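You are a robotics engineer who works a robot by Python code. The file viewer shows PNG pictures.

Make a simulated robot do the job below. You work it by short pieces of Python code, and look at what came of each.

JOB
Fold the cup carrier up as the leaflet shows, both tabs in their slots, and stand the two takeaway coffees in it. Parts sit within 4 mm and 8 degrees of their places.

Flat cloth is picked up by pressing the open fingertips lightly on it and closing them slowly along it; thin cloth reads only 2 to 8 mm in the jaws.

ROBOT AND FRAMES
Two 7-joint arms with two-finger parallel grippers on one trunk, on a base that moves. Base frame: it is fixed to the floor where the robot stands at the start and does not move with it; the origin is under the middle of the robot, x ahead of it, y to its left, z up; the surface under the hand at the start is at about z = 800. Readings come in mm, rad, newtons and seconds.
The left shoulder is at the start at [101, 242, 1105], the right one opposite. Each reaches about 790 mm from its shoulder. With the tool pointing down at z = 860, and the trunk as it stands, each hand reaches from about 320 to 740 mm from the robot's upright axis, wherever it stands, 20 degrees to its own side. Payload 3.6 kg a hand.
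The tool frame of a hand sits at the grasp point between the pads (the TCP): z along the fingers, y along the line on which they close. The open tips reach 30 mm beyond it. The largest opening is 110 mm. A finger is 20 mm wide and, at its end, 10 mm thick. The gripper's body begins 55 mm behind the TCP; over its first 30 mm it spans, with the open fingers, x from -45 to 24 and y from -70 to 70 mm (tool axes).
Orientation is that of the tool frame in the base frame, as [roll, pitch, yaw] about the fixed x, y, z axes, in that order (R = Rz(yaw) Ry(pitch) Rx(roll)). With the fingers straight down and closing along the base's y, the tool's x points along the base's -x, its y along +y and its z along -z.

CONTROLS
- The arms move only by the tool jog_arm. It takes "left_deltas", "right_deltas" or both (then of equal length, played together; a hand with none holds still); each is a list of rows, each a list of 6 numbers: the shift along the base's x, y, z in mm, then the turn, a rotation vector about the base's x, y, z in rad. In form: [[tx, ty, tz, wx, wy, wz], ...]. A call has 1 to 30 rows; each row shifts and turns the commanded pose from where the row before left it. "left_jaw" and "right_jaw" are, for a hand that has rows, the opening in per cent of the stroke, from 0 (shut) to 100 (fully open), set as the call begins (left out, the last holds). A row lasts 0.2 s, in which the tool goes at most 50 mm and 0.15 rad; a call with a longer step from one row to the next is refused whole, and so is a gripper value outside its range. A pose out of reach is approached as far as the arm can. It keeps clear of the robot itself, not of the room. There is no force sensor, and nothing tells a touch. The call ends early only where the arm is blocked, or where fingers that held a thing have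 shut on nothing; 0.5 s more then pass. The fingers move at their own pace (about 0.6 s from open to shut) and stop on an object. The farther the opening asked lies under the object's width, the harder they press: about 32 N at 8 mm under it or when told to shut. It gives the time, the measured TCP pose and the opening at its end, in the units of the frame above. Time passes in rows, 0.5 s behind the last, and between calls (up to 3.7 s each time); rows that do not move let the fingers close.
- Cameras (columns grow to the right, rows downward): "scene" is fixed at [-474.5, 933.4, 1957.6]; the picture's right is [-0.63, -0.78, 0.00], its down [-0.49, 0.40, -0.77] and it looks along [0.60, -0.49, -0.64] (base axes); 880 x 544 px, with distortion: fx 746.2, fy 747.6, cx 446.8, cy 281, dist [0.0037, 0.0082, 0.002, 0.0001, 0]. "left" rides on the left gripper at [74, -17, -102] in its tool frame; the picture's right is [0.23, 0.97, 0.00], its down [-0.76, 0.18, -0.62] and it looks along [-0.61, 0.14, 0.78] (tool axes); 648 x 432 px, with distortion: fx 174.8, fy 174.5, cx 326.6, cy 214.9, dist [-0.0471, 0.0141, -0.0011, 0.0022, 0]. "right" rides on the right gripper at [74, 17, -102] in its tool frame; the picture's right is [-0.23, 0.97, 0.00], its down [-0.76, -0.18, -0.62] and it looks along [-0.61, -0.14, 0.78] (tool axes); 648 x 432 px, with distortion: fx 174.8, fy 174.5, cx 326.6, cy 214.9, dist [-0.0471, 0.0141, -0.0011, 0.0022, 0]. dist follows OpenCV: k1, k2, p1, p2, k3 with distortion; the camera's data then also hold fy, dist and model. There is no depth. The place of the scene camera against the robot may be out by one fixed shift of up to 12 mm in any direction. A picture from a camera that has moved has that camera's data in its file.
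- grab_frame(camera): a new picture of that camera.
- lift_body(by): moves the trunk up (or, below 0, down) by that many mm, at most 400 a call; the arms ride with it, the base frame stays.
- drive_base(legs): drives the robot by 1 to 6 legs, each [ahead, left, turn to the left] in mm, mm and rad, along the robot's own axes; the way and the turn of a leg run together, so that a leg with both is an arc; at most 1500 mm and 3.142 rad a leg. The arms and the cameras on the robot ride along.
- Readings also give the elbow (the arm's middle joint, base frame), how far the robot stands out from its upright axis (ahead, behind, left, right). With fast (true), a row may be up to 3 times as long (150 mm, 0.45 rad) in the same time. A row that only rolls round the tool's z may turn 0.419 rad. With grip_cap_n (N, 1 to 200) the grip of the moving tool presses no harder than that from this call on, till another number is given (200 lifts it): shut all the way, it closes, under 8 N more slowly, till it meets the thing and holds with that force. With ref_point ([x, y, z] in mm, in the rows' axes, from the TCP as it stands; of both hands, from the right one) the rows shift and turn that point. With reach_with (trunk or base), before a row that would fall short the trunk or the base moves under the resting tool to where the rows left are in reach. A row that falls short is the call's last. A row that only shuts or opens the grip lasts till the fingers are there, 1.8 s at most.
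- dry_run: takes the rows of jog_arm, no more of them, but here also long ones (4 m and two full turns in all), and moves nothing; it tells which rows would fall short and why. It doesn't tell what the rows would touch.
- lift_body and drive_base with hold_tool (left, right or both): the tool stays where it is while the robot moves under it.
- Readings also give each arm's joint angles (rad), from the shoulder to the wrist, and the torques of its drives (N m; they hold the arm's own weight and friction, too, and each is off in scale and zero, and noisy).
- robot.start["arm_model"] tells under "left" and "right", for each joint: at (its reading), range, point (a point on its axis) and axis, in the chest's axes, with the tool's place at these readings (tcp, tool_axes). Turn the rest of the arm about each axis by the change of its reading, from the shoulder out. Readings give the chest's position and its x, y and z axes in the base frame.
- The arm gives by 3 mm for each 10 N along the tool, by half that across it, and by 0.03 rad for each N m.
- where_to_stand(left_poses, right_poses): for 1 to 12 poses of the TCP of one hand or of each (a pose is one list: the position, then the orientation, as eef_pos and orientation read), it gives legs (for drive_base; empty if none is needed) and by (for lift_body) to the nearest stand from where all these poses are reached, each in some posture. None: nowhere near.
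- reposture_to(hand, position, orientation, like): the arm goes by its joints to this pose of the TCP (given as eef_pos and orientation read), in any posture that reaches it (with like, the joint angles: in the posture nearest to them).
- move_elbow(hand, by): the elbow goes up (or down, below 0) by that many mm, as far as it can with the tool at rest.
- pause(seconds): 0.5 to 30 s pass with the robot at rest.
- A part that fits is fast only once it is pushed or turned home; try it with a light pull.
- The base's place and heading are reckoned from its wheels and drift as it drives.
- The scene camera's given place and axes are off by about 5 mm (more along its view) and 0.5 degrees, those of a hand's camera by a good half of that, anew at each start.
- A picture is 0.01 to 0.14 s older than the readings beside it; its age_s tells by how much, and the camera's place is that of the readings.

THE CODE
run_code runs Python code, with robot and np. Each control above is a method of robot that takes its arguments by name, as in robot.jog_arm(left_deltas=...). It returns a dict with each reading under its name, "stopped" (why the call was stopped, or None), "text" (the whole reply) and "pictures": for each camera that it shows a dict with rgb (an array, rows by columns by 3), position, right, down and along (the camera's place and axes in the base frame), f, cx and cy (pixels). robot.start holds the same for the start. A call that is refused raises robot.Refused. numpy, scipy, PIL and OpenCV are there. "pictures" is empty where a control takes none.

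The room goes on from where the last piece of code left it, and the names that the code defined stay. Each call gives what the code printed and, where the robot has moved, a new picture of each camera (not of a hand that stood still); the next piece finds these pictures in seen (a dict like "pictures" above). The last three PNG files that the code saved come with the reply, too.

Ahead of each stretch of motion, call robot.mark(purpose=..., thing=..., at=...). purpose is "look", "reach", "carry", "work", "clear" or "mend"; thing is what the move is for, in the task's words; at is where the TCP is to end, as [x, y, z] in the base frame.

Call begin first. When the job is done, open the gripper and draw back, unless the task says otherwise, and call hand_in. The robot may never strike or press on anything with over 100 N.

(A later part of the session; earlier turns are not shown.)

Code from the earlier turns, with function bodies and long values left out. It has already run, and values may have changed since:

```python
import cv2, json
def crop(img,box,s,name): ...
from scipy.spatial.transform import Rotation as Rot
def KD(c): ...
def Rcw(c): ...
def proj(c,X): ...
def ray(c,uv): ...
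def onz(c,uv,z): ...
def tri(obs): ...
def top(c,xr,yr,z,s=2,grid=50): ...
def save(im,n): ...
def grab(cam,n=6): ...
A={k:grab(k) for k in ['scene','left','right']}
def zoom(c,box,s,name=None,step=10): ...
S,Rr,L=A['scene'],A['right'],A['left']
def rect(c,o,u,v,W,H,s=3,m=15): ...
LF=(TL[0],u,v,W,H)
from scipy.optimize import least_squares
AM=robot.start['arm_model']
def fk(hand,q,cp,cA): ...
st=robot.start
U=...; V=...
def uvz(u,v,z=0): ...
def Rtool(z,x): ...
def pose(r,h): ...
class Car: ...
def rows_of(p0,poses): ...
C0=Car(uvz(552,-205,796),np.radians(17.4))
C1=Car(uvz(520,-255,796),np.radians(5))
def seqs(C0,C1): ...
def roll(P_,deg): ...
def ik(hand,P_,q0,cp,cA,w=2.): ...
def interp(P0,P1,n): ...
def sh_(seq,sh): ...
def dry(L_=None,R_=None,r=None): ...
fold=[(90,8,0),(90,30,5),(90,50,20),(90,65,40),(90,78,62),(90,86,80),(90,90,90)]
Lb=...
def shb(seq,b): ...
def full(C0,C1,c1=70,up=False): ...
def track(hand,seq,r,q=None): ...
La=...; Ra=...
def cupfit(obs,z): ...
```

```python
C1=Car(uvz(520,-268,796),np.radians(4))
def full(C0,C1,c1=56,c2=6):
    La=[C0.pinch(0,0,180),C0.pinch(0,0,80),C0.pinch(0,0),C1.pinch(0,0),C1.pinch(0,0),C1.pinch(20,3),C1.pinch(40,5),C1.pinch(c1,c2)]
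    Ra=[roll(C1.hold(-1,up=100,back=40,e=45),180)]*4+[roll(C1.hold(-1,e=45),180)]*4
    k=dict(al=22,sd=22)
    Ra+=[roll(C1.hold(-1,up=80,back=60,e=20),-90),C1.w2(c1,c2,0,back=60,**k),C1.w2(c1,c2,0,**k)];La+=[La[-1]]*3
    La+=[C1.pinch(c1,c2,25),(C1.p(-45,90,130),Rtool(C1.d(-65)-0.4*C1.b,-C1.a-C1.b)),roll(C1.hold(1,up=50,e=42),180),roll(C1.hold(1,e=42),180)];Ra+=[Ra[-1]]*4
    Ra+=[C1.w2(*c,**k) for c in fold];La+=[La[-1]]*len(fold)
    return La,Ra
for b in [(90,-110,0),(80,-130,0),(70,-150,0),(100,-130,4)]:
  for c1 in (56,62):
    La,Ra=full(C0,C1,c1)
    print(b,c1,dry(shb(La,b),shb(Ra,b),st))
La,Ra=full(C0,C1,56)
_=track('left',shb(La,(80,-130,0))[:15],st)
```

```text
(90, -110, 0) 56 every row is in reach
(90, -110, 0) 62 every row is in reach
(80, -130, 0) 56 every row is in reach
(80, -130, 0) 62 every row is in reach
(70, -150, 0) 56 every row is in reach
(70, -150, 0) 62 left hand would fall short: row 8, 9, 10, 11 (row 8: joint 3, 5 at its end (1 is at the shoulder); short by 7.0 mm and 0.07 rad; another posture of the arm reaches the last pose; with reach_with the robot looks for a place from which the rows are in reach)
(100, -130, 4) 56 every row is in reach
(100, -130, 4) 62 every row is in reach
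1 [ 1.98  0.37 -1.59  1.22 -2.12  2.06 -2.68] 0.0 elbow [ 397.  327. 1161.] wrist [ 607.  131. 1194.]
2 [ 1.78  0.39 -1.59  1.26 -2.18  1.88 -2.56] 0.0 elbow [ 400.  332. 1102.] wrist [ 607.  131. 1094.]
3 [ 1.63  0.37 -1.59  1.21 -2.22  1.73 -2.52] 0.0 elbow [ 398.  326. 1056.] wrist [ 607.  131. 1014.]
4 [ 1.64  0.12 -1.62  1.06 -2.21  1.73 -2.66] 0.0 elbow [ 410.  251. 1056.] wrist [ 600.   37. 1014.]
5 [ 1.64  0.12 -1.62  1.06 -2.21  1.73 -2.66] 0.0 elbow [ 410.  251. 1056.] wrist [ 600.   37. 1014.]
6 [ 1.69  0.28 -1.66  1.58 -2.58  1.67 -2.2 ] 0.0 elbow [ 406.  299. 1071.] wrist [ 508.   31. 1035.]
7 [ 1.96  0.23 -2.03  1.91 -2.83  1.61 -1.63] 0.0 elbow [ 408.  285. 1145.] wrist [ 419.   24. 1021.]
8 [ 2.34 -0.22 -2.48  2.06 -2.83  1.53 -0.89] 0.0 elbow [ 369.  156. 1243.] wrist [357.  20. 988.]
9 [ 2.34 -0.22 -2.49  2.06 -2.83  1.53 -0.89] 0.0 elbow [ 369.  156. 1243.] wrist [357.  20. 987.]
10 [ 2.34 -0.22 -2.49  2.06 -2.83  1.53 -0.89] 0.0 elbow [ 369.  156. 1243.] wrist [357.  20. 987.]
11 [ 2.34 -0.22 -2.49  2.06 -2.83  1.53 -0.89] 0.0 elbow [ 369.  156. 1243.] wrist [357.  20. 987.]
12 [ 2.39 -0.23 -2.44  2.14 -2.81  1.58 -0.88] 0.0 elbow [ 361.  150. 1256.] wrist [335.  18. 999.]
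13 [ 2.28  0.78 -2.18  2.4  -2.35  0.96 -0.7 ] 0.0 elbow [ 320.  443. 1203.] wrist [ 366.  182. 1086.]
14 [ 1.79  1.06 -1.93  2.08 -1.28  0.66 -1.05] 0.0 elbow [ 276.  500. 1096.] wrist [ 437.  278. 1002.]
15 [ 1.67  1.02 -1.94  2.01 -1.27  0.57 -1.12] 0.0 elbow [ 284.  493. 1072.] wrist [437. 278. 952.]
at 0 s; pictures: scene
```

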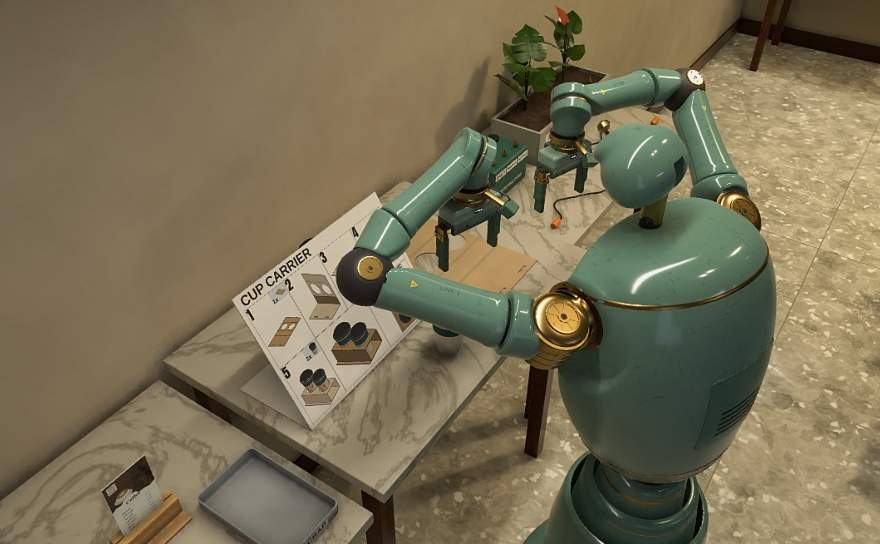

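```python
robot.mark(purpose="reach",thing="cup carrier",at=[453,74,1106])
cur=robot.drive_base(legs=[[90,-120,0]])
print(cur['text'])
B={k:grab(k) for k in ['scene','left','right']}
stB=cur
save(top(B['right'],(350,900),(-350,350),792,2,50),'a.png')
save(top(B['left'],(350,900),(-350,350),792,2,50),'b.png')
```

```text
clock: 1.9
left_eef_pos: [451.7, 76.8, 1106.1]
left_orientation: [-3.14, -0.002, -3.14]
left_gripper_width: 110.1
left_joint angles: [2.236, 0.869, -1.347, 2.187, -1.857, 2.325, -2.569]
left_joint torques: [9.5, -1.72, 5.17, -2.67, 0.04, -0.08, -0.01]
left_elbow: [389.7, 345.7, 1204.7]
right_eef_pos: [490.5, -209.0, 1093.3]
right_orientation: [-3.14, -0.001, 3.14]
right_gripper_width: 109.8
right_joint angles: [2.351, 0.531, -1.588, 1.974, -1.682, 1.986, -2.342]
right_joint torques: [11.7, -0.55, 5.56, -2.57, -0.07, -0.06, -0.12]
right_elbow: [431.0, -493.9, 1252.8]
trunk travel left (down, up): [-222.0, 541.0]
robot x, y, heading: [86.9, -116.6, -0.004]
stands out: [460.0, 328.0, 530.0, 431.0]
chest position: [169.5, -116.3, 1110.3]
chest axes: [[0.9742, -0.0015, -0.2257], [0.0013, 1.0, -0.0009], [0.2257, 0.0006, 0.9742]]
at 2 s; pictures: scene, right, left, a.png, b.png
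```

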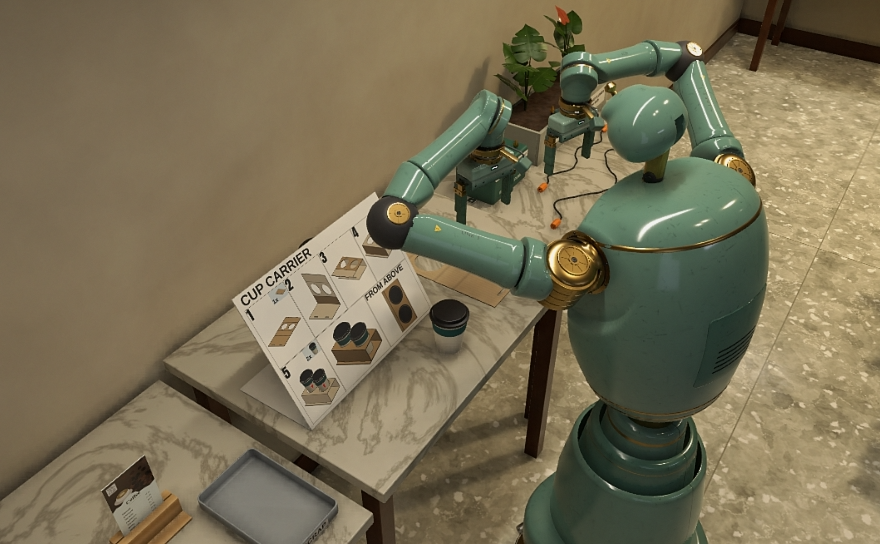

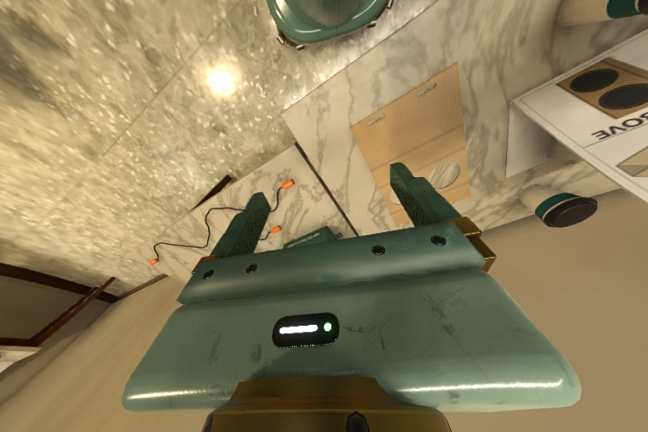

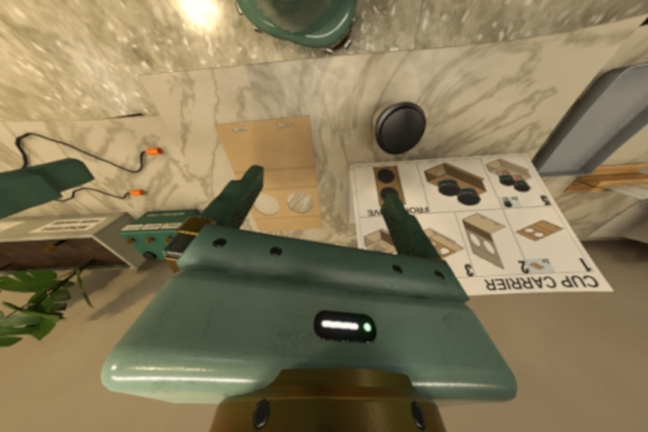

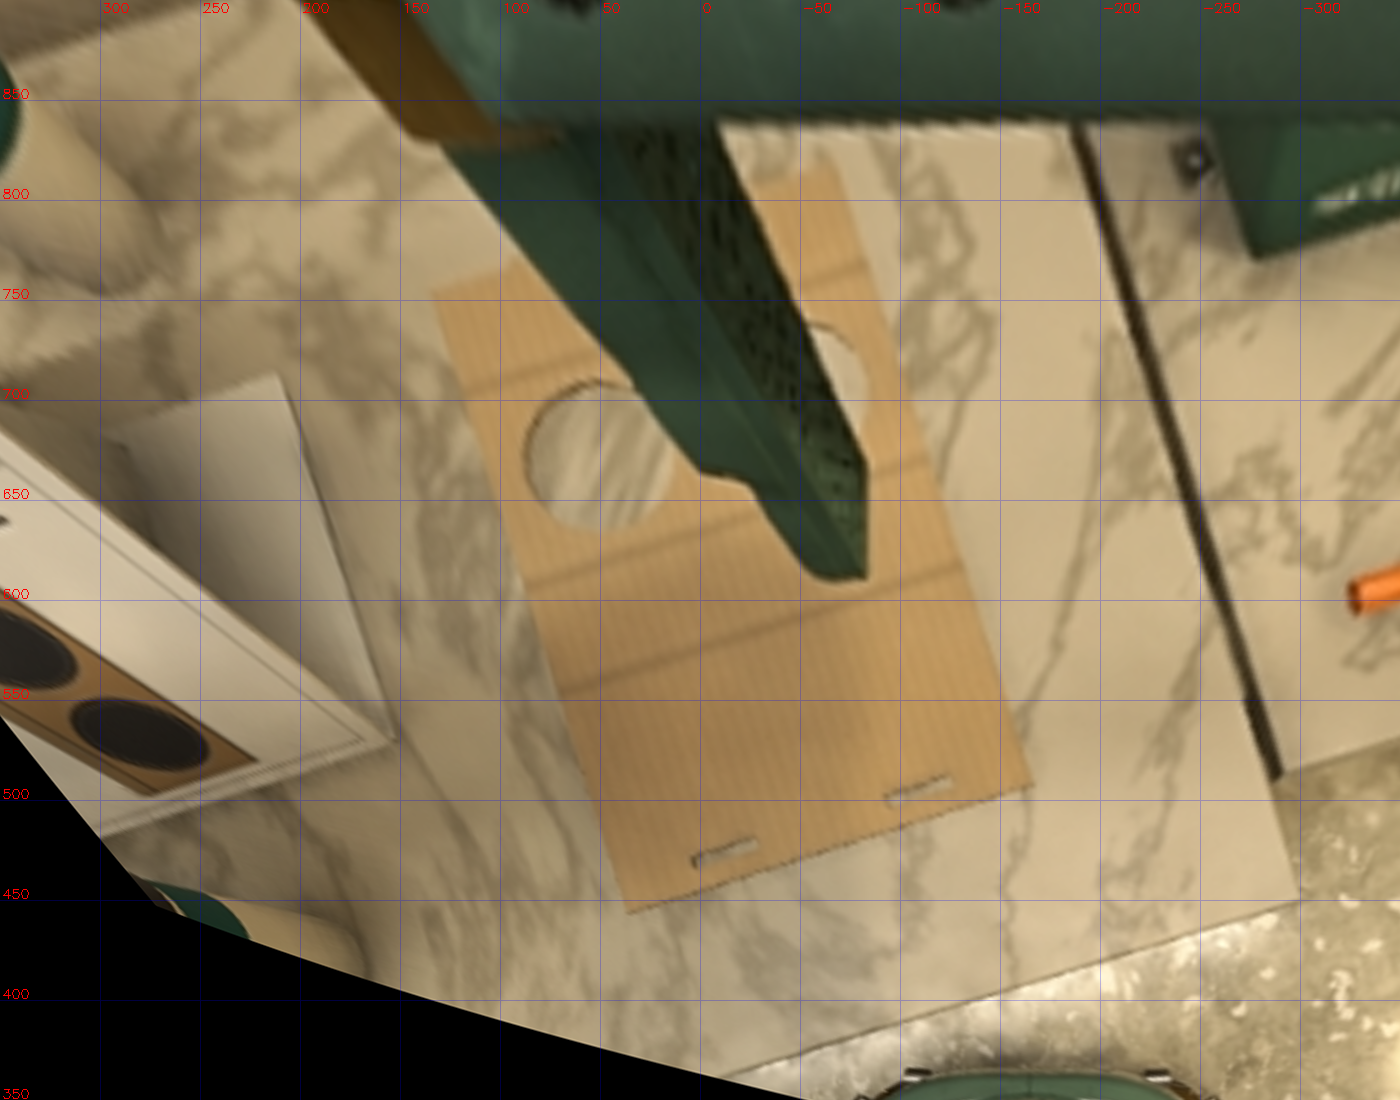

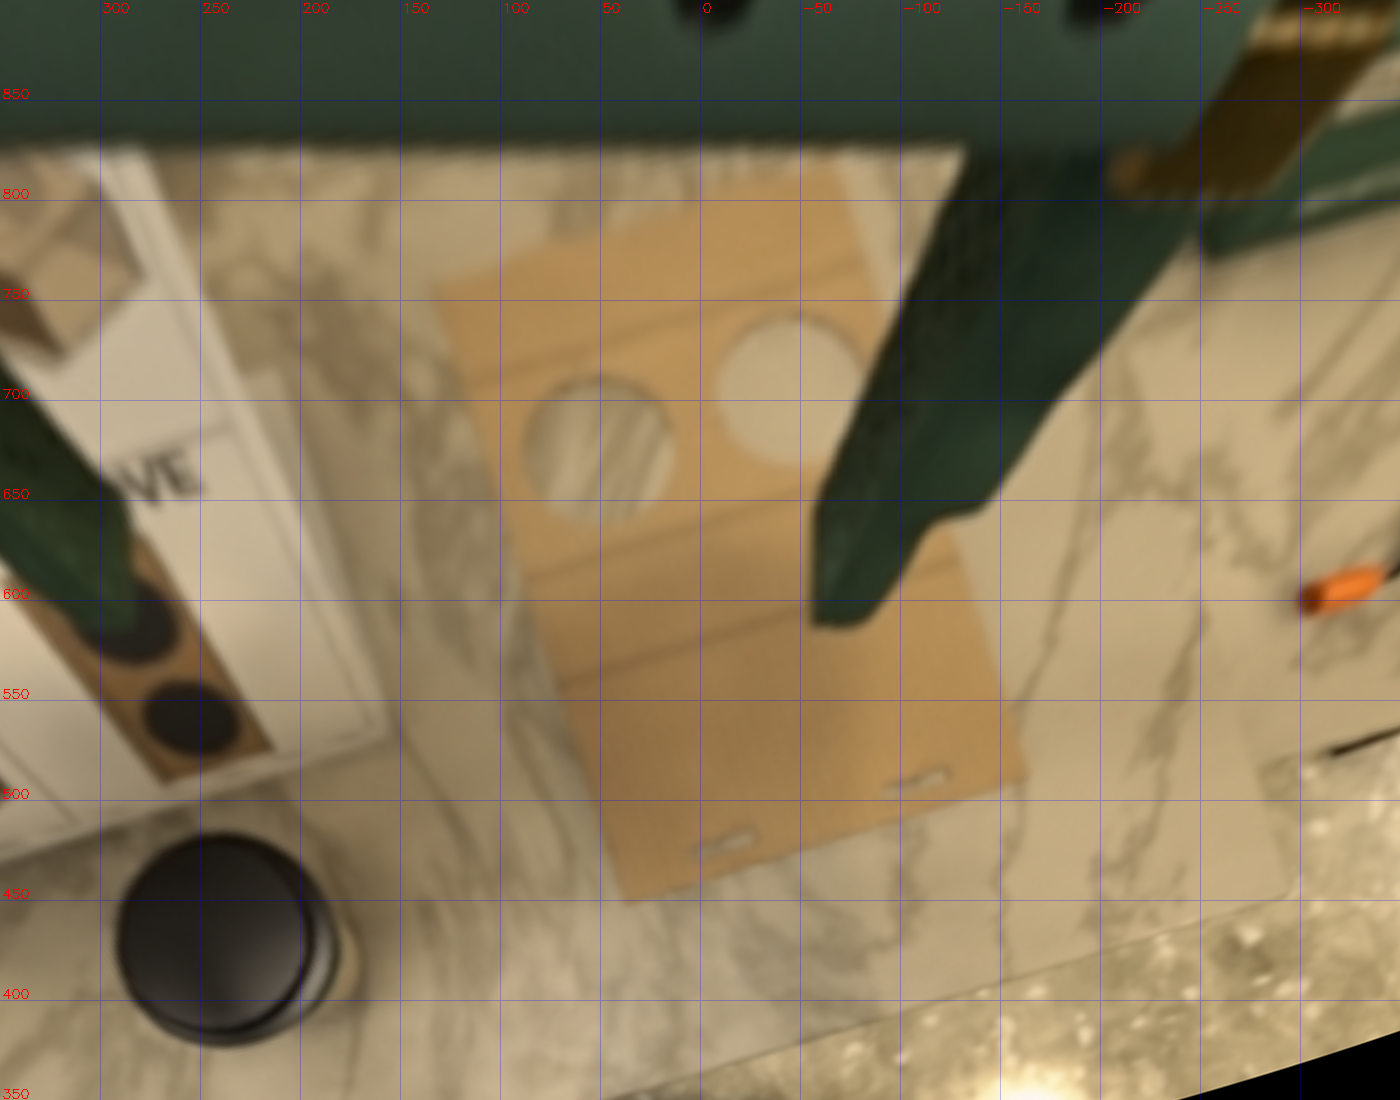

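```python
from scipy.interpolate import PchipInterpolator
from scipy.spatial.transform import RotationSpline, Slerp
def plen(ps,vm,wm):
    return np.array([max(np.linalg.norm(b[0]-a[0])/vm,Rot.from_matrix(b[1]@a[1].T).magnitude()/wm,1e-3) for a,b in zip(ps[:-1],ps[1:])])
def ease(n,k=2):
    w=np.array([min(1,(i+1)/(k+1),(n-i)/(k+1)) for i in range(n)]);return np.cumsum(w)/w.sum()
def sample(ps,n,vm,wm):
    s=np.r_[0,np.cumsum(plen(ps,vm,wm))];t=np.minimum(ease(n)*s[-1],s[-1])
    p=PchipInterpolator(s,np.array([x[0] for x in ps]))(t);R=Slerp(s,Rot.from_matrix([x[1] for x in ps]))(t).as_matrix()
    return list(zip(p,R))
CMD={h:pose(cur,h) for h in ('left','right')}
LOG=[]
def plan(left=None,right=None,vm=35,wm=0.12,n=None):
    W_={h:[CMD[h]]+list(w) for h,w in (('left',left),('right',right)) if w}
    if n is None: n=int(np.ceil(max(plen(w,vm,wm).sum() for w in W_.values())))+2
    return {h:sample(w,n,vm,wm) for h,w in W_.items()}
def report(r,hs=('left','right')):
    for h in hs:
        p,R=pose(r,h);print(h,'pos',p,'err',np.round(p-CMD[h][0],1),np.round(Rot.from_matrix(R@CMD[h][1].T).as_rotvec(),3),'w',r[h+'_gripper_width'],'\n   q',r[h+'_joint angles'],'tau',r[h+'_joint torques'],'elb',r[h+'_elbow'])
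    print('stopped',r['stopped'],'t',r['clock'],'chest',r['chest position'],r['robot x, y, heading'])
def go(left=None,right=None,vm=35,wm=0.12,n=None,test=False,quiet=False,**kw):
    global cur
    S_=plan(left,right,vm,wm,n);args={h+'_deltas':rows_of(CMD[h],s) for h,s in S_.items()}
    t=robot.dry_run(**args)['text']
    if test or 'every row' not in t: print('DRY',len(list(S_.values())[0]),t);return S_ if test else None
    cur=robot.jog_arm(**args,**kw)
    for h,s in S_.items(): CMD[h]=s[-1]
    LOG.append((dict(CMD),{k:v for k,v in cur.items() if k!='pictures'}))
    if not quiet: report(cur,list(S_))
    if cur['stopped']: print(cur['text'])
    return cur
save(rect(B['scene'],*LF),'a.png')
C0=Car([0,0,0],np.radians(17.6));C0.O=np.array([689.5,2,792])-104*C0.a
C1=Car(uvz(520,-268,792),np.radians(4))
robot.mark(purpose="reach",thing="cup carrier",at=list(C0.pinch(0,0)[0]))
go([C0.pinch(0,0,70)],[roll(C1.hold(-1,up=80,back=20,e=45),180)],left_jaw=60,right_jaw=30)
Cc={k:grab(k) for k in ['scene','left','right']};stC=cur
save(top(Cc['right'],(400,850),(-250,200),792,2.5,50),'b.png')
save(top(Cc['left'],(400,850),(-250,200),792,2.5,50),'c.png')
```

```text
left pos [691.    2.1 890.8] err [1.5 0.1 0.3] [-0.    -0.001 -0.001] w 66.5 
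   q [1.759, 0.377, -1.588, 1.286, -2.187, 1.855, -2.513] tau [17.16, 0.01, 6.2, 0.3, 0.1, 0.05, -0.08] elb [491.6, 212.1, 1090.4]
right pos [ 543.3 -227.3  915.6] err [ 0.2 -1.2 -0.3] [0.002 0.001 0.005] w 33.3 
   q [1.517, 0.956, -1.412, 2.026, -1.541, 1.11, -1.056] tau [12.21, 1.46, 7.05, 1.1, 0.43, -0.41, -0.16] elb [384.1, -596.5, 1054.8]
stopped None t 6.1 chest [170.0, -119.2, 1109.5] [86.8, -116.4, -0.004]
at 6 s; pictures: scene, right, left, a.png, b.png, c.png
```

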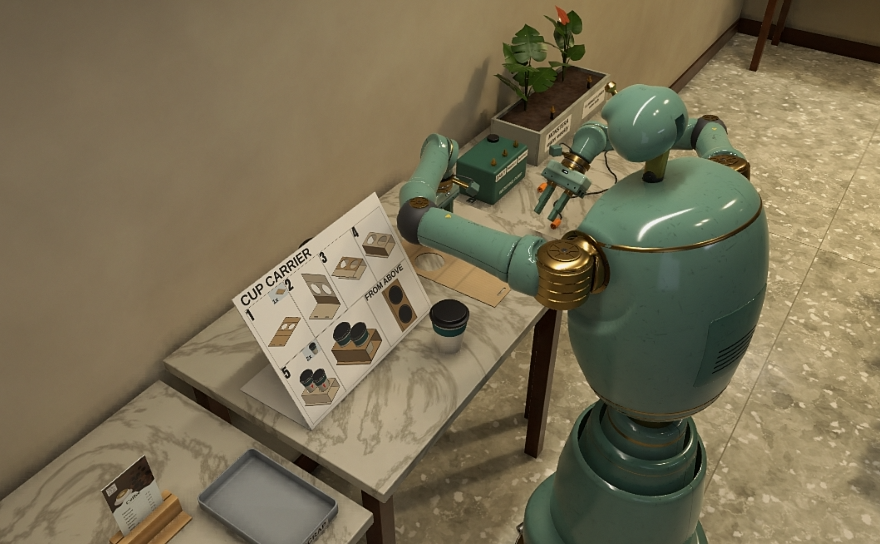

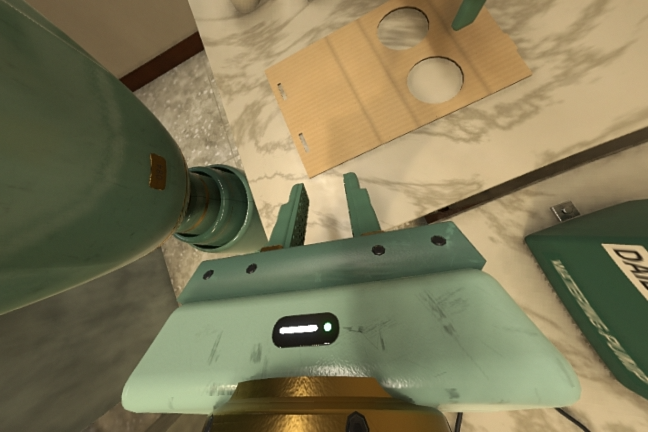

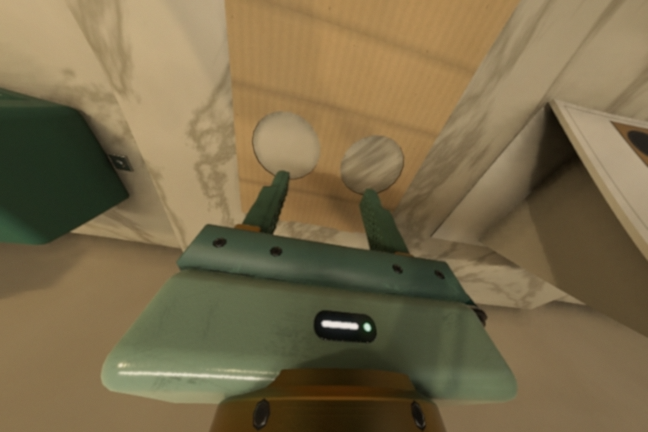

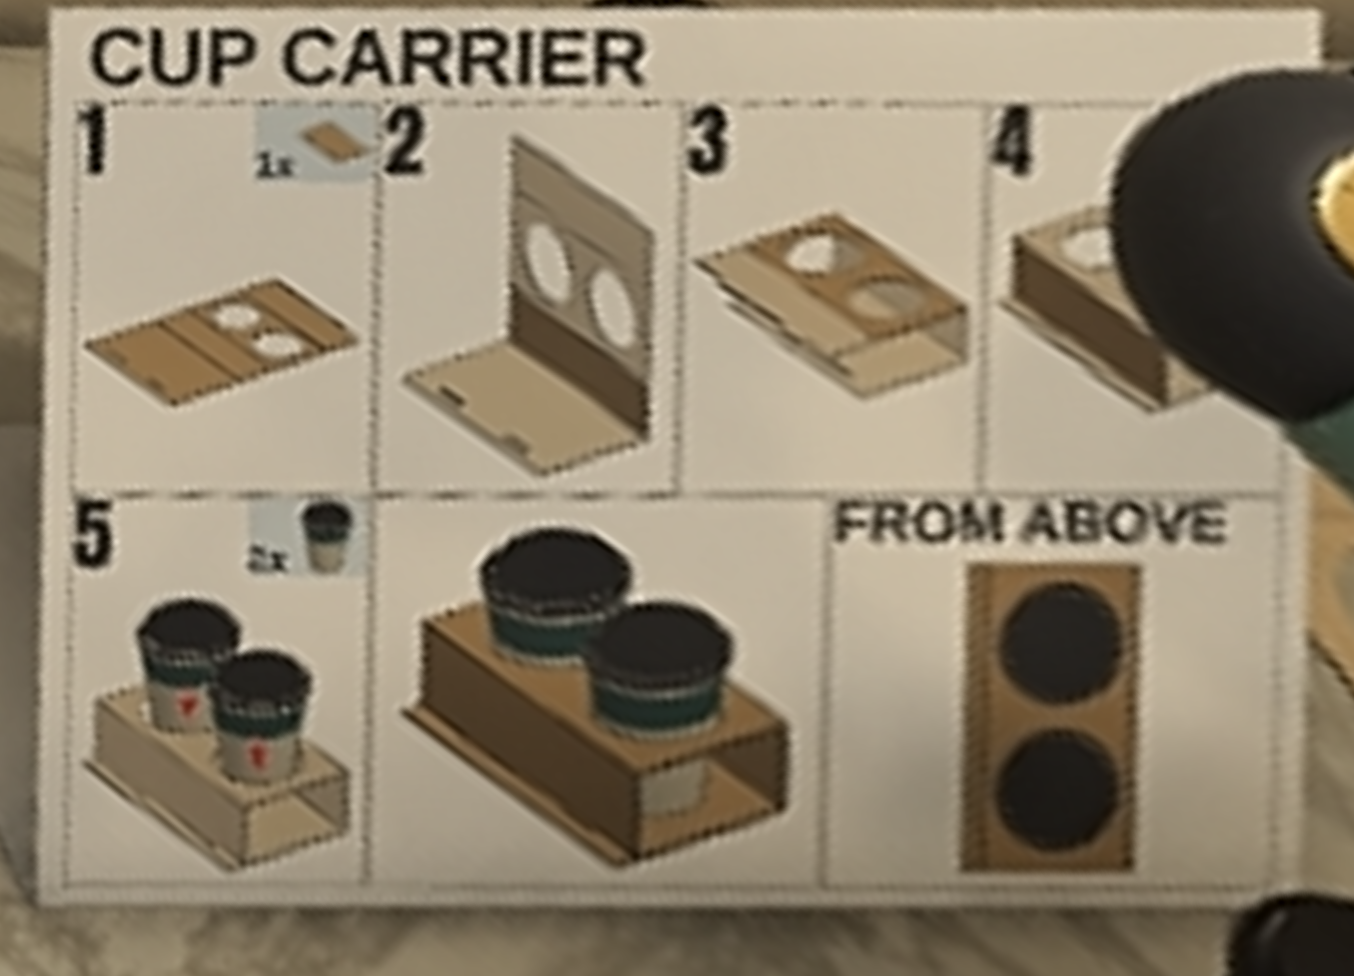

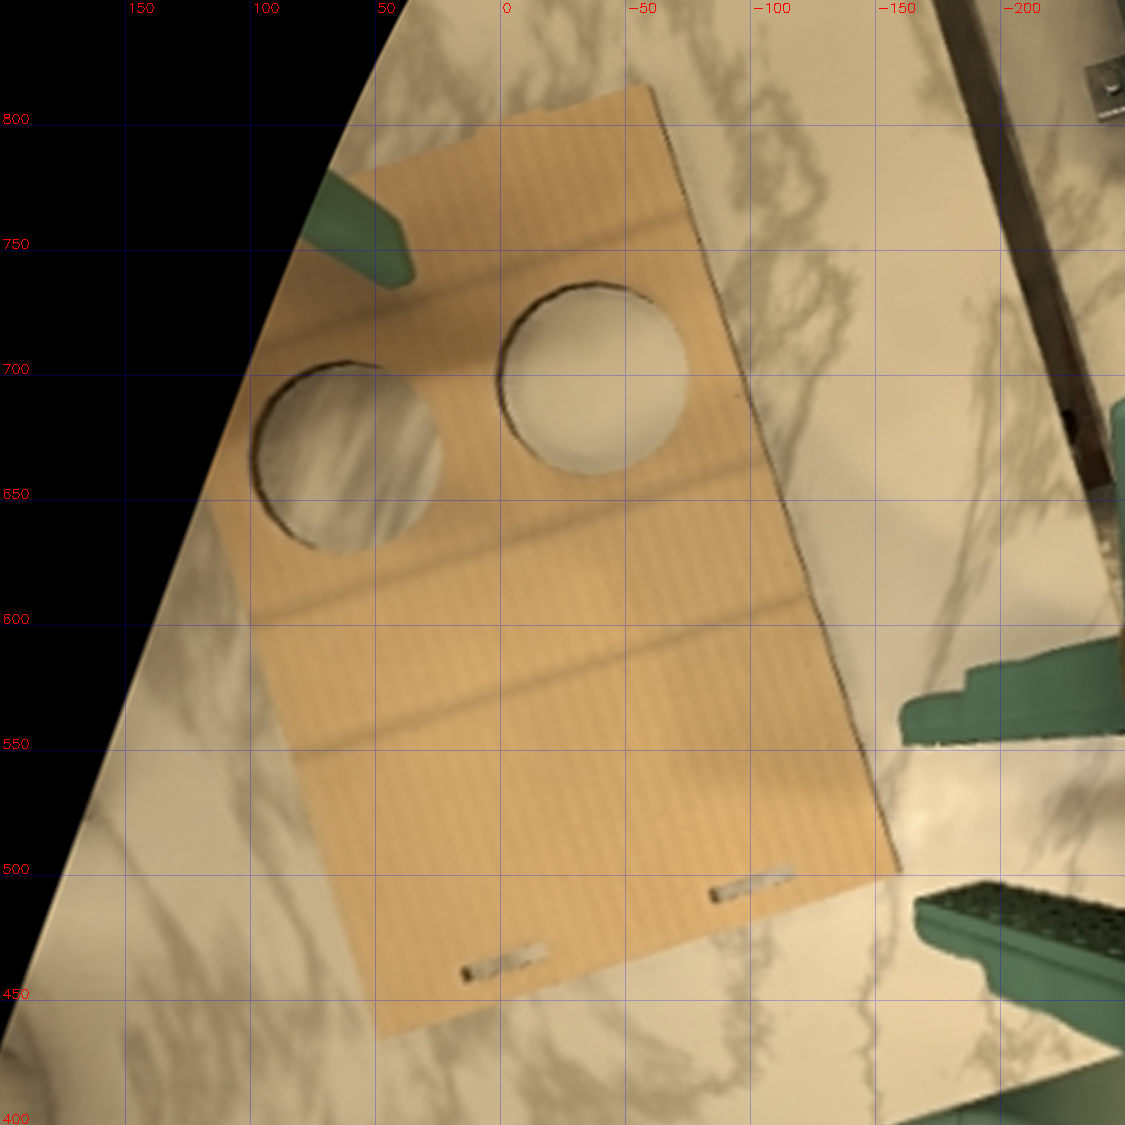

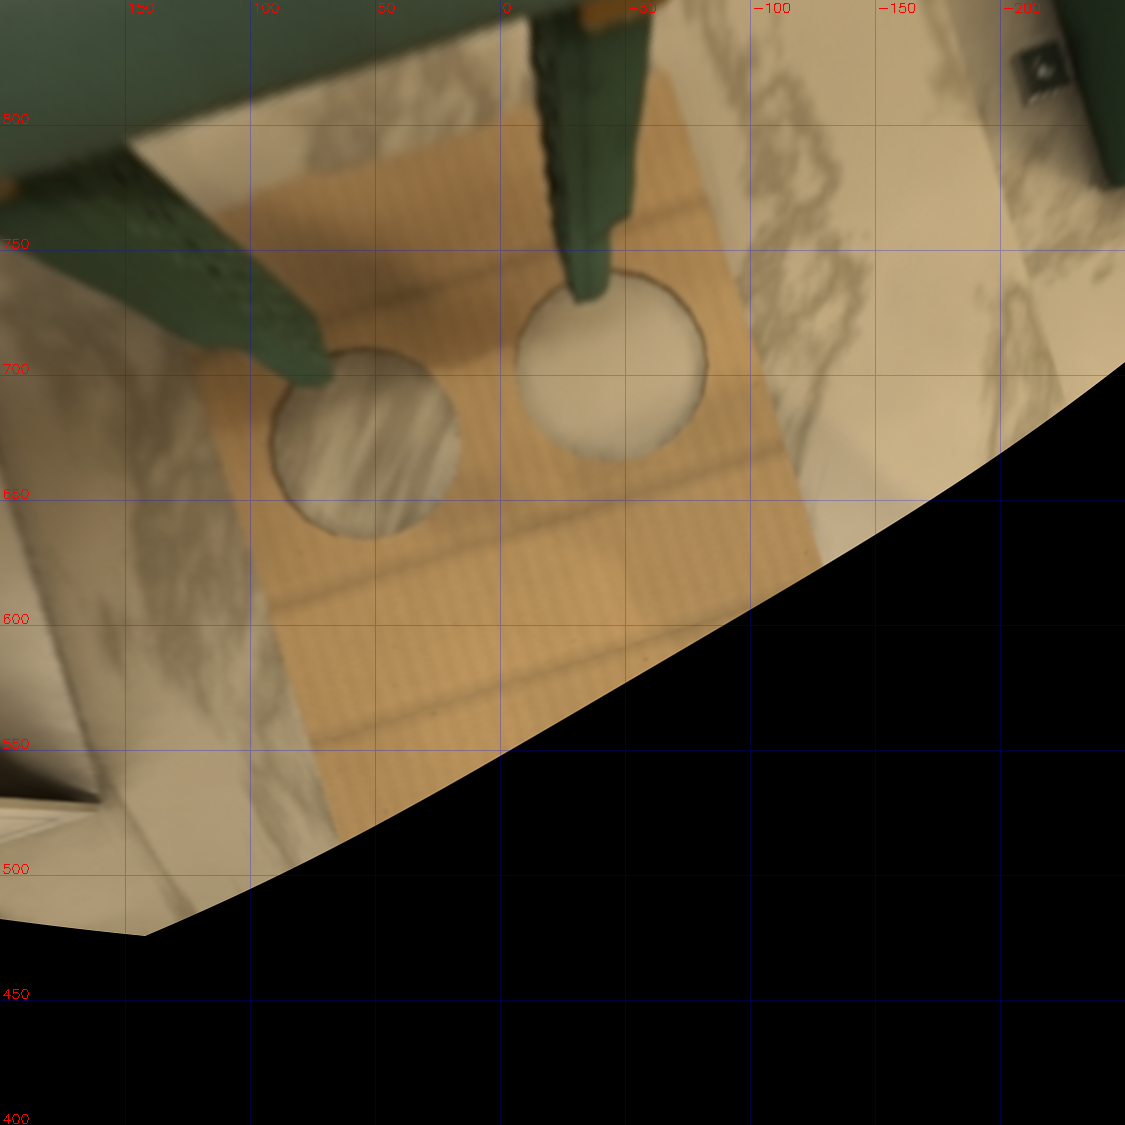

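```python
def cam_in_tool(c,r,h):
    p,R=pose(r,h);return R.T@(np.array(c['position'])-p),Rcw(c)@R
for h in ('left','right'):
    for c,r in ((A,st),(B,stB),(Cc,stC)):
        t,R=cam_in_tool(c[h],r,h);print(h,t,R.ravel())
# hand masks (generous)
def handmask(h):
    m=np.full((432,648),255,np.uint8)
    if h=='right': poly=[(110,432),(110,390),(172,290),(195,240),(250,186),(300,178),(345,166),(400,156),(432,175),(475,215),(505,250),(505,285),(590,380),(590,432)]
    else: poly=[(95,432),(95,370),(160,260),(175,220),(228,175),(255,158),(290,166),(370,183),(405,192),(475,290),(525,380),(525,432)]
    cv2.fillPoly(m,[np.array(poly)],0);return m
xr,yr,sc=(330,960),(-310,330),1.0
def topm(c,h,z):
    im=top(c,xr,yr,z,sc,0);cc=dict(c);cc['rgb']=np.dstack([handmask(h)]*3);m=top(cc,xr,yr,z,sc,0)[...,0]>250
    f=im.astype(float)+1;marble=(f[...,2]/f[...,0]>0.55)&(f[...,0]>f[...,1])&(f[...,0]>60)
    xs=np.arange(xr[1],xr[0],-1/sc); ys=np.arange(yr[1],yr[0],-1/sc);X,Y=np.meshgrid(xs,ys,indexing='ij');uu=X*U[0]+Y*U[1];vv=X*V[0]+Y*V[1]
    ok=(uu>352)&(uu<950)&(vv>-405)&((vv<-25)|((uu<545)&(vv<15)))&~((uu>428)&(uu<775)&(vv>-322)&(vv<-88))
    return cv2.cvtColor(im,cv2.COLOR_RGB2GRAY).astype(np.float32),m&marble&ok
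views=[('left',A,st,0),('right',A,st,0),('left',B,stB,1),('right',B,stB,1),('left',Cc,stC,1),('right',Cc,stC,1)]
def matches(views,z0=793,hw=17,sr=10):
    T_=[topm(c[h],h,z0) for h,c,r,g in views]
    G=[cv2.GaussianBlur(t[0],(0,0),1.5)-cv2.GaussianBlur(t[0]*t[1],(0,0),12)/np.maximum(cv2.GaussianBlur(t[1].astype(np.float32),(0,0),12),1e-3) for t in T_]
    M=[]
    for i in range(len(views)):
        mi=cv2.erode(T_[i][1].astype(np.uint8),np.ones((2*hw+1,)*2),borderValue=0)
        pts=cv2.goodFeaturesToTrack(G[i],60,0.03,14,mask=mi,blockSize=21)
        if pts is None: continue
        for (x,y) in pts.reshape(-1,2).astype(int):
            if min(x,y)<hw+sr or x>=G[i].shape[1]-hw-sr or y>=G[i].shape[0]-hw-sr: continue
            for j in range(len(views)):
                if j==i: continue
                res=cv2.matchTemplate(G[j][y-hw-sr:y+hw+sr+1,x-hw-sr:x+hw+sr+1],G[i][y-hw:y+hw+1,x-hw:x+hw+1],cv2.TM_CCOEFF_NORMED)
                _,mx,_,(a,b)=cv2.minMaxLoc(res)
                if mx<0.85 or min(a,b)==0 or max(a,b)==2*sr: continue
                if not T_[j][1][y+b-sr-hw:y+b-sr+hw+1,x+a-sr-hw:x+a-sr+hw+1].all(): continue
                da=.5*(res[b,a-1]-res[b,a+1])/(res[b,a-1]-2*mx+res[b,a+1]);db=.5*(res[b-1,a]-res[b+1,a])/(res[b-1,a]-2*mx+res[b+1,a])
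                Xi=[xr[1]-y/sc,yr[1]-x/sc,z0];Xj=[xr[1]-(y+b+db-sr)/sc,yr[1]-(x+a+da-sr)/sc,z0]
                M.append((i,j,*proj(views[i][1][views[i][0]],Xi)[0],*proj(views[j][1][views[j][0]],Xj)[0]))
    return np.array(M)
M=matches(views);print(len(M),[(int((M[:,0]==i).sum()),int((M[:,1]==i).sum())) for i in range(6)])
zoom(Cc['right'],(270,160,400,260),10,'a.png');zoom(Cc['left'],(230,160,420,270),7,'b.png');zoom(Cc['right'],(250,0,545,190),5,'c.png')
```

```text
left [  74.229  -14.921 -102.461] [ 0.228  0.974  0.002 -0.762  0.179 -0.623 -0.607  0.141  0.782]
left [  72.729  -16.246 -101.529] [ 0.227  0.974 -0.    -0.76   0.177 -0.625 -0.609  0.142  0.781]
left [  74.802  -17.99  -102.664] [ 0.225  0.974 -0.003 -0.762  0.174 -0.624 -0.608  0.142  0.781]
right [  72.893   16.079 -102.853] [-0.228  0.974 -0.003 -0.762 -0.18  -0.623 -0.607 -0.14   0.782]
right [  74.028   15.318 -102.851] [-0.225  0.974 -0.001 -0.762 -0.177 -0.623 -0.607 -0.14   0.783]
right [  73.598   16.172 -104.386] [-0.228  0.974 -0.001 -0.762 -0.179 -0.623 -0.607 -0.141  0.782]
328 [(73, 77), (78, 72), (81, 75), (77, 87), (6, 5), (13, 12)]
at 6 s; pictures: a.png, b.png, c.png
```

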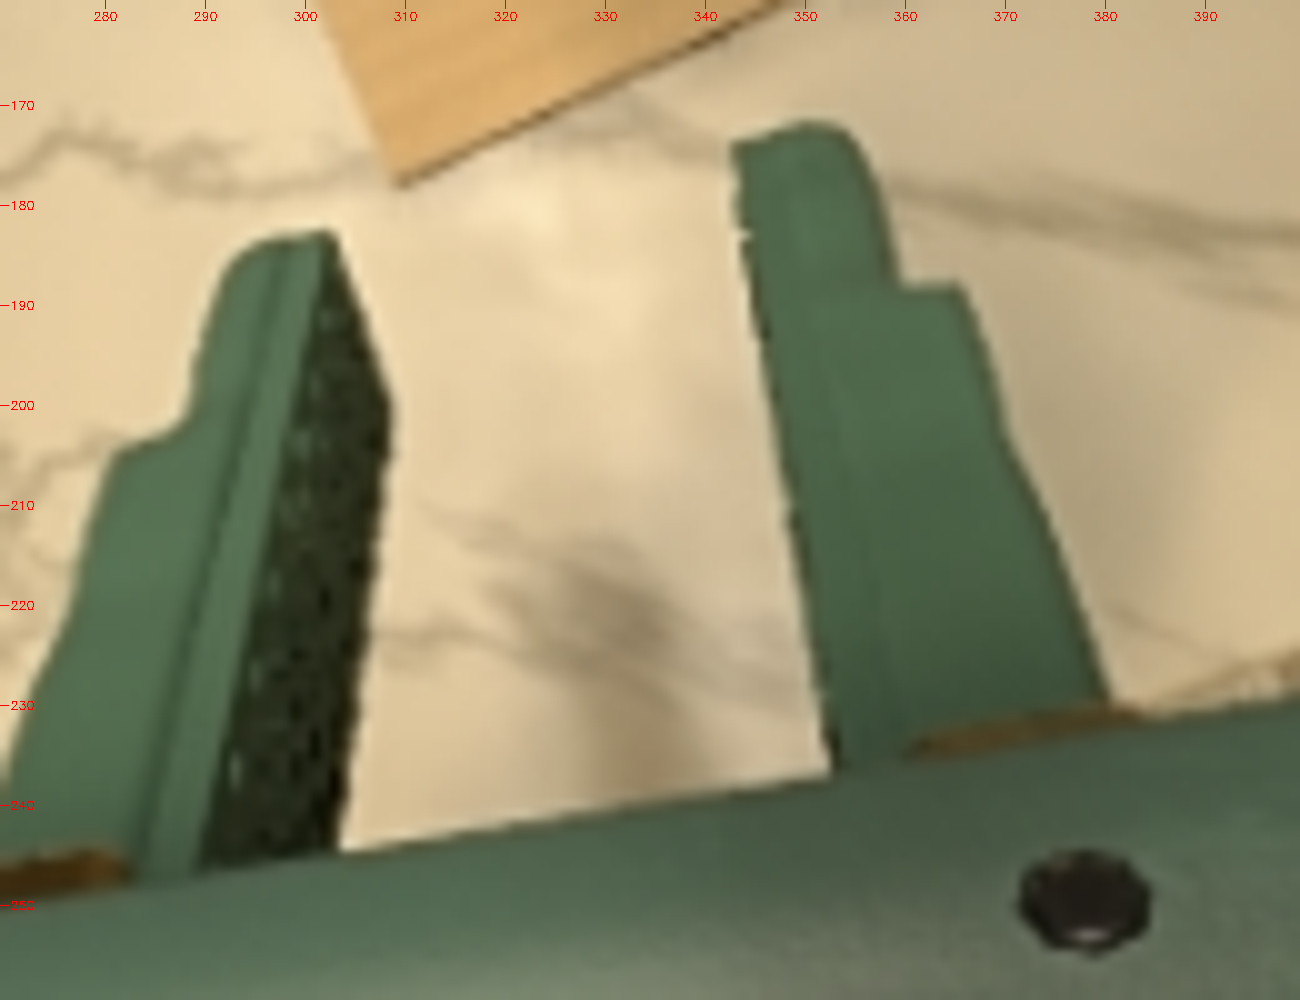

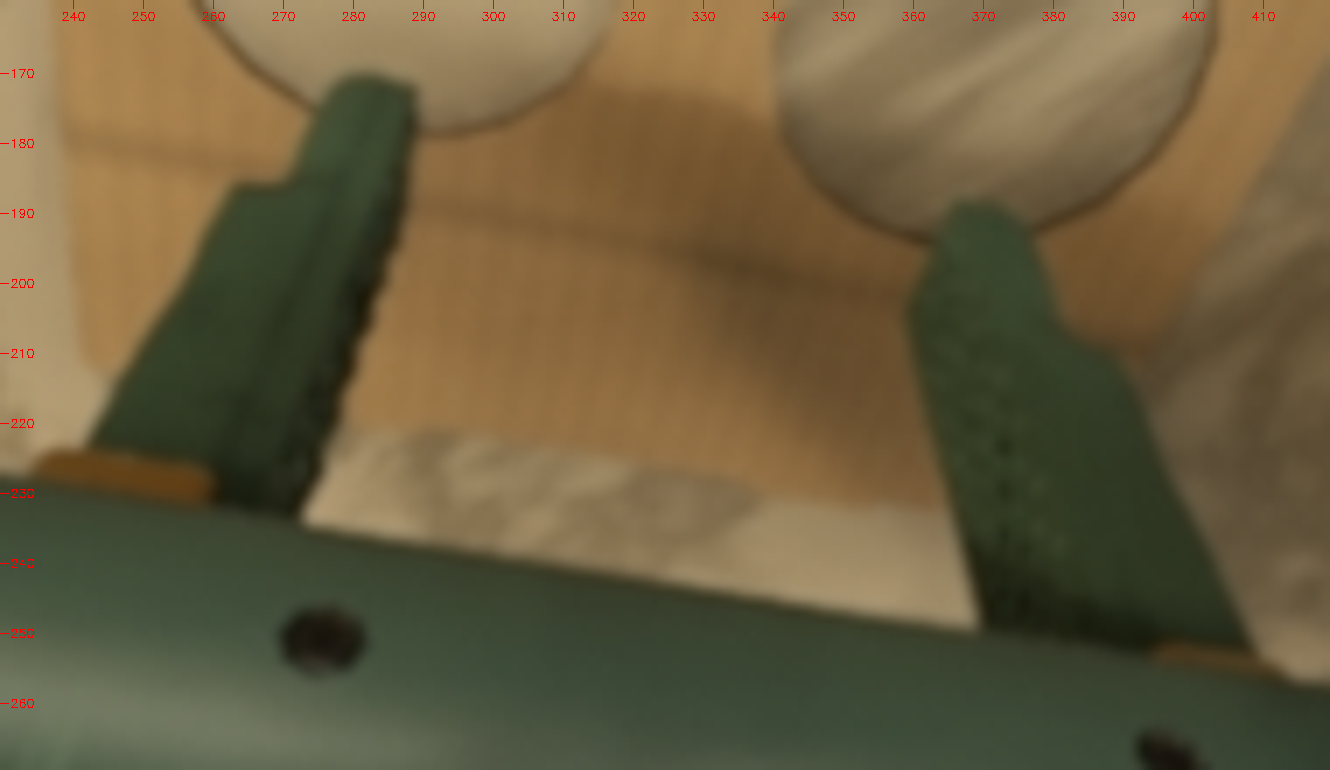

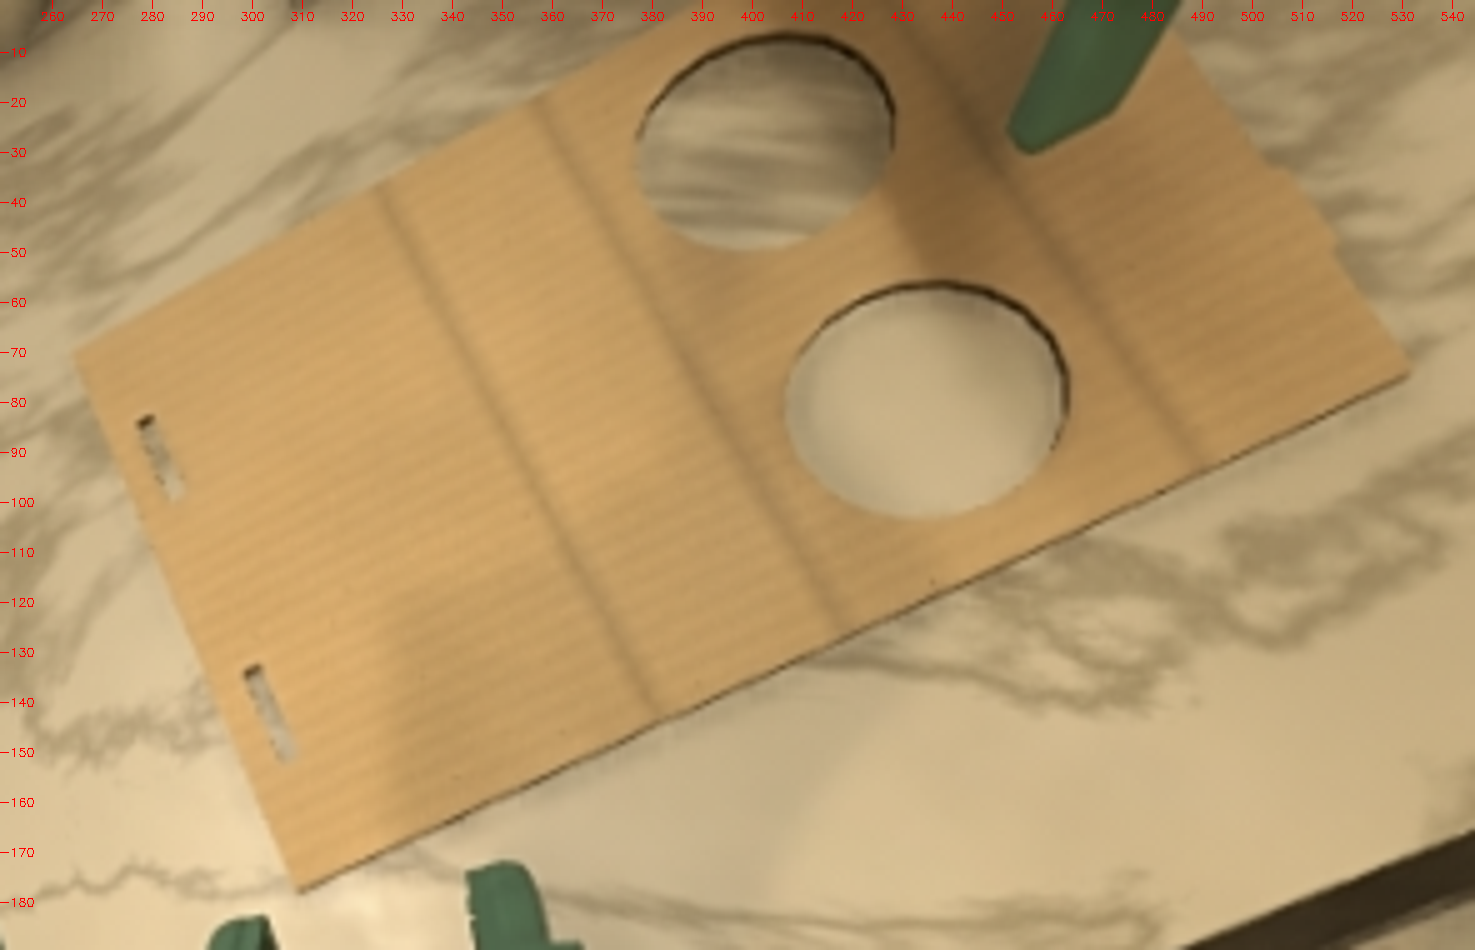

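```python
def orth(R): u,s,vt=np.linalg.svd(R);return u@vt
NOM={'left':(np.array([74,-17,-102.4]),orth(np.array([[0.227,0.974,0],[-0.762,0.178,-0.623],[-0.607,0.141,0.782]]))),'right':(np.array([74,17,-102.4]),orth(np.array([[-0.227,0.974,0],[-0.762,-0.178,-0.623],[-0.607,-0.141,0.782]])))}
FP={'right':[((10,16.65,30),(342.5,173.8)),((10,-16.65,30),(302.6,182.5)),((-10,-16.65,30),(308.8,200.5)),((10,55,30),(389.5,163.6)),((-10,55,30),(389.8,184.7))],
'left':[((10,-33.1,30),(289.2,172.2)),((10,33.1,30),(365,188.3)),((-10,33.1,30),(359,204.5)),((10,-55,30),(262.8,166.2)),((-10,-55,30),(262.3,186))]}
def mkcam(c,p,R,h,he):
    t=NOM[h][0]+he[:3];Rc=NOM[h][1]@Rot.from_rotvec(he[3:]).as_matrix().T@R.T
    d=dict(c);d['position']=p+R@t;d['right'],d['down'],d['along']=Rc;d['tool']=(p,R);return d
def toolpose(c,r,h):
    p,R=pose(r,h);R2=Rcw(c).T@NOM[h][1];R=orth(R+R2);return (p+np.array(c['position'])-R@NOM[h][0])/2,R
for h in FP:
    c=mkcam(Cc[h],np.zeros(3),np.eye(3),h,np.zeros(6));print(h,proj(c,[a for a,b in FP[h]])-np.array([b for a,b in FP[h]]))
# card points: (view, kind, uv)
cardobs=[(5,'NR',(309.2,177.3)),(5,'NL',(264.3,70.5)),(5,'FR',(531.8,73.3)),(5,'c1',(382,143)),(5,'c1',(325.5,37.5)),(5,'c2',(418.3,126)),(5,'c2',(357,19.5)),(5,'c3',(490.5,93)),(5,'c3',(434,2)),
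(1,'NR',(306.7,177.2)),(1,'NL',(388.3,131)),(0,'NR',(168.7,152.5)),(0,'NL',(252,144.7))]
def holeedge(c,ctr,z,r0=38.3):
    out=[]
    for an in np.arange(0,360,12):
        d=np.array([np.cos(np.radians(an)),np.sin(np.radians(an)),0]);rr=np.arange(r0-5,r0+5,.2)
        uv=proj(c,np.r_[ctr,z]+rr[:,None]*d).astype(np.float32)
        f=cv2.remap(c['rgb'].astype(np.float32),uv[None,:,0],uv[None,:,1],cv2.INTER_LINEAR)[0]
        if (f[:,1]>f[:,0]*.97).any(): continue
        g=np.gradient(cv2.GaussianBlur((f[:,0]-f[:,2])[None],(0,0),3)[0]);k=g.argmax()
        if 3<k<len(rr)-4: out.append(uv[k])
    return out
for vi,cl,cr in ((5,(667.5,61.5),(699,-37)),(4,(672.5,54),(703.5,-44.5)),(2,(675,50),(705,-47))):
    c=views[vi][1][views[vi][0]]
    cardobs+=[(vi,'HL',u) for u in holeedge(c,cl,792)]+[(vi,'HR',u) for u in holeedge(c,cr,792)]
M=matches(views,796,13,10);print(len(M),[(int((M[:,0]==i).sum()),int((M[:,1]==i).sum())) for i in range(6)])
TP=[toolpose(c[h],r,h) for h,c,r,g in views]
def unpack(x):
    he={'left':x[0:6],'right':x[6:12]};zt=x[12];od=x[13:16];cd=x[16:26];cams=[]
    for i,(h,c,r,g) in enumerate(views):
        p,R=TP[i];e=x[26+6*i:32+6*i];p=p+e[:3];R=Rot.from_rotvec(e[3:]).as_matrix()@R
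        if g==0: Q=Rot.from_euler('z',od[2]).as_matrix();p=Q@p+np.r_[od[:2],0];R=Q@R
        cams.append(mkcam(c[h],p,R,h,he[h]))
    return he,zt,od,cd,cams
def res(x):
    he,zt,od,cd,cams=unpack(x);o=[]
    for i in range(len(views)):
        for j in range(len(views)):
            m=M[(M[:,0]==i)&(M[:,1]==j)]
            if len(m): o.append(((proj(cams[j],onz(cams[i],m[:,2:4],zt))-m[:,4:6])/0.6).ravel())
    C=Car([cd[0],cd[1],zt+3],cd[2]);lb,h1,lt,h2,w,hs,hr=cd[3:]
    for vi,k,uv in cardobs:
        a,b,_=C.loc(onz(cams[vi],[uv],zt+3)[0])
        o.append(np.atleast_1d({'NR':[a+lb,b+w/2],'NL':[a+lb,b-w/2],'FR':[a-h1-lt-h2,b+w/2],'c1':a,'c2':a-h1,'c3':a-h1-lt,'HL':np.hypot(a-h1-lt/2,b-hs)-hr,'HR':np.hypot(a-h1-lt/2,b+hs)-hr}[k])/(0.6 if vi>3 else 1.5))
    for h in FP:
        c=mkcam(Cc[h],np.zeros(3),np.eye(3),h,he[h]);o.append((proj(c,[a for a,b in FP[h]])-np.array([b for a,b in FP[h]])).ravel()/0.7)
        o+=[he[h][:3]/2.5,he[h][3:]/0.005]
    o.append(od/[4,4,.008]);o.append((x[26:].reshape(-1,6)/[.5,.5,.5,.002,.002,.002]).ravel())
    return np.concatenate(o)
x0=np.r_[np.zeros(12),795,0,0,0,590,-30,np.radians(17.6),115,54,100,54,210,51,38,np.zeros(36)]
s=least_squares(res,x0,loss='soft_l1',x_scale='jac');he,zt,od,cd,cams=unpack(s.x)
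sd=np.sqrt(np.diag(np.linalg.inv(s.jac.T@s.jac)))
print(he,zt,od,cd,np.degrees(cd[2]));print(sd[:26]);print(s.x[26:].reshape(-1,6));print(np.sqrt(np.mean(s.fun**2)))
```

```text
right [[ 1.449 -0.08 ]
 [ 2.354 -0.444]
 [ 2.735  0.69 ]
 [ 2.368  0.091]
 [ 2.163  0.786]]
left [[ 0.022 -2.646]
 [ 1.655 -2.34 ]
 [-0.217  0.036]
 [-1.075 -2.338]
 [-0.715 -0.417]]
543 [(104, 113), (105, 113), (112, 102), (124, 118), (12, 9), (86, 88)]
{'left': array([ 3.126, -0.397, -2.25 , -0.001, -0.002, -0.   ]), 'right': array([-0.495,  1.135, -0.225, -0.007,  0.001,  0.   ])} 798.247468786466 [-0.086  0.868 -0.   ] [583.413 -28.633   0.307 112.932  54.19  101.037  51.433 207.863  49.811  37.138] 17.583926512726322
[0.631 0.427 0.813 0.002 0.002 0.002 0.55  0.433 0.803 0.002 0.002 0.002 0.911 0.825 1.209 0.002 0.825 0.497 0.002 0.716 0.705 1.018 0.819 0.904 0.142 0.11 ]
[[ 0.17  -0.556  0.163 -0.001 -0.001  0.   ]
 [-0.172  0.604 -0.064  0.002  0.001  0.   ]
 [ 0.222  0.099  0.263 -0.001 -0.    -0.001]
 [-0.29   0.022  0.028  0.     0.    -0.001]
 [-0.541  0.045 -0.227  0.001  0.001  0.001]
 [ 0.749 -0.189 -0.153 -0.    -0.     0.001]]
0.695044126985364
at 6 s; pictures: none, as the robot has not moved
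```

```python
HE=he
def cgrab(h,n=6):
    c=grab(h,n);p,R=toolpose(c,cur,h);return mkcam(c,p,R,h,HE[h])
C0=Car([cd[0],cd[1],800.],cd[2],h1=54,lt=101,h2=51.5,w=207.5)
p,R=C0.pinch(0,0);p=p-[0.8,0,0];p[2]=827.7;print(p)
go([(p+[0,0,25],R),(p,R)],vm=12,left_jaw=42)
D={h:cgrab(h) for h in ('left','right')}
zoom(D['right'],(360,0,500,120),8,'a.png');zoom(D['left'],(230,130,420,270),6,'b.png')
```

```text
[682.23    2.936 827.7  ]
left pos [682.9   3.8 830.1] err [0.7 0.9 2.4] [ 0.004 -0.001  0.002] w 46.3 
   q [1.648, 0.382, -1.606, 1.292, -2.218, 1.74, -2.449] tau [14.77, -1.26, 5.58, 0.53, 0.16, -0.18, -0.08] elb [486.7, 212.3, 1062.0]
stopped None t 8.1 chest [169.7, -119.0, 1109.6] [86.7, -116.4, -0.004]
at 8 s; pictures: scene, left, a.png, b.png
```

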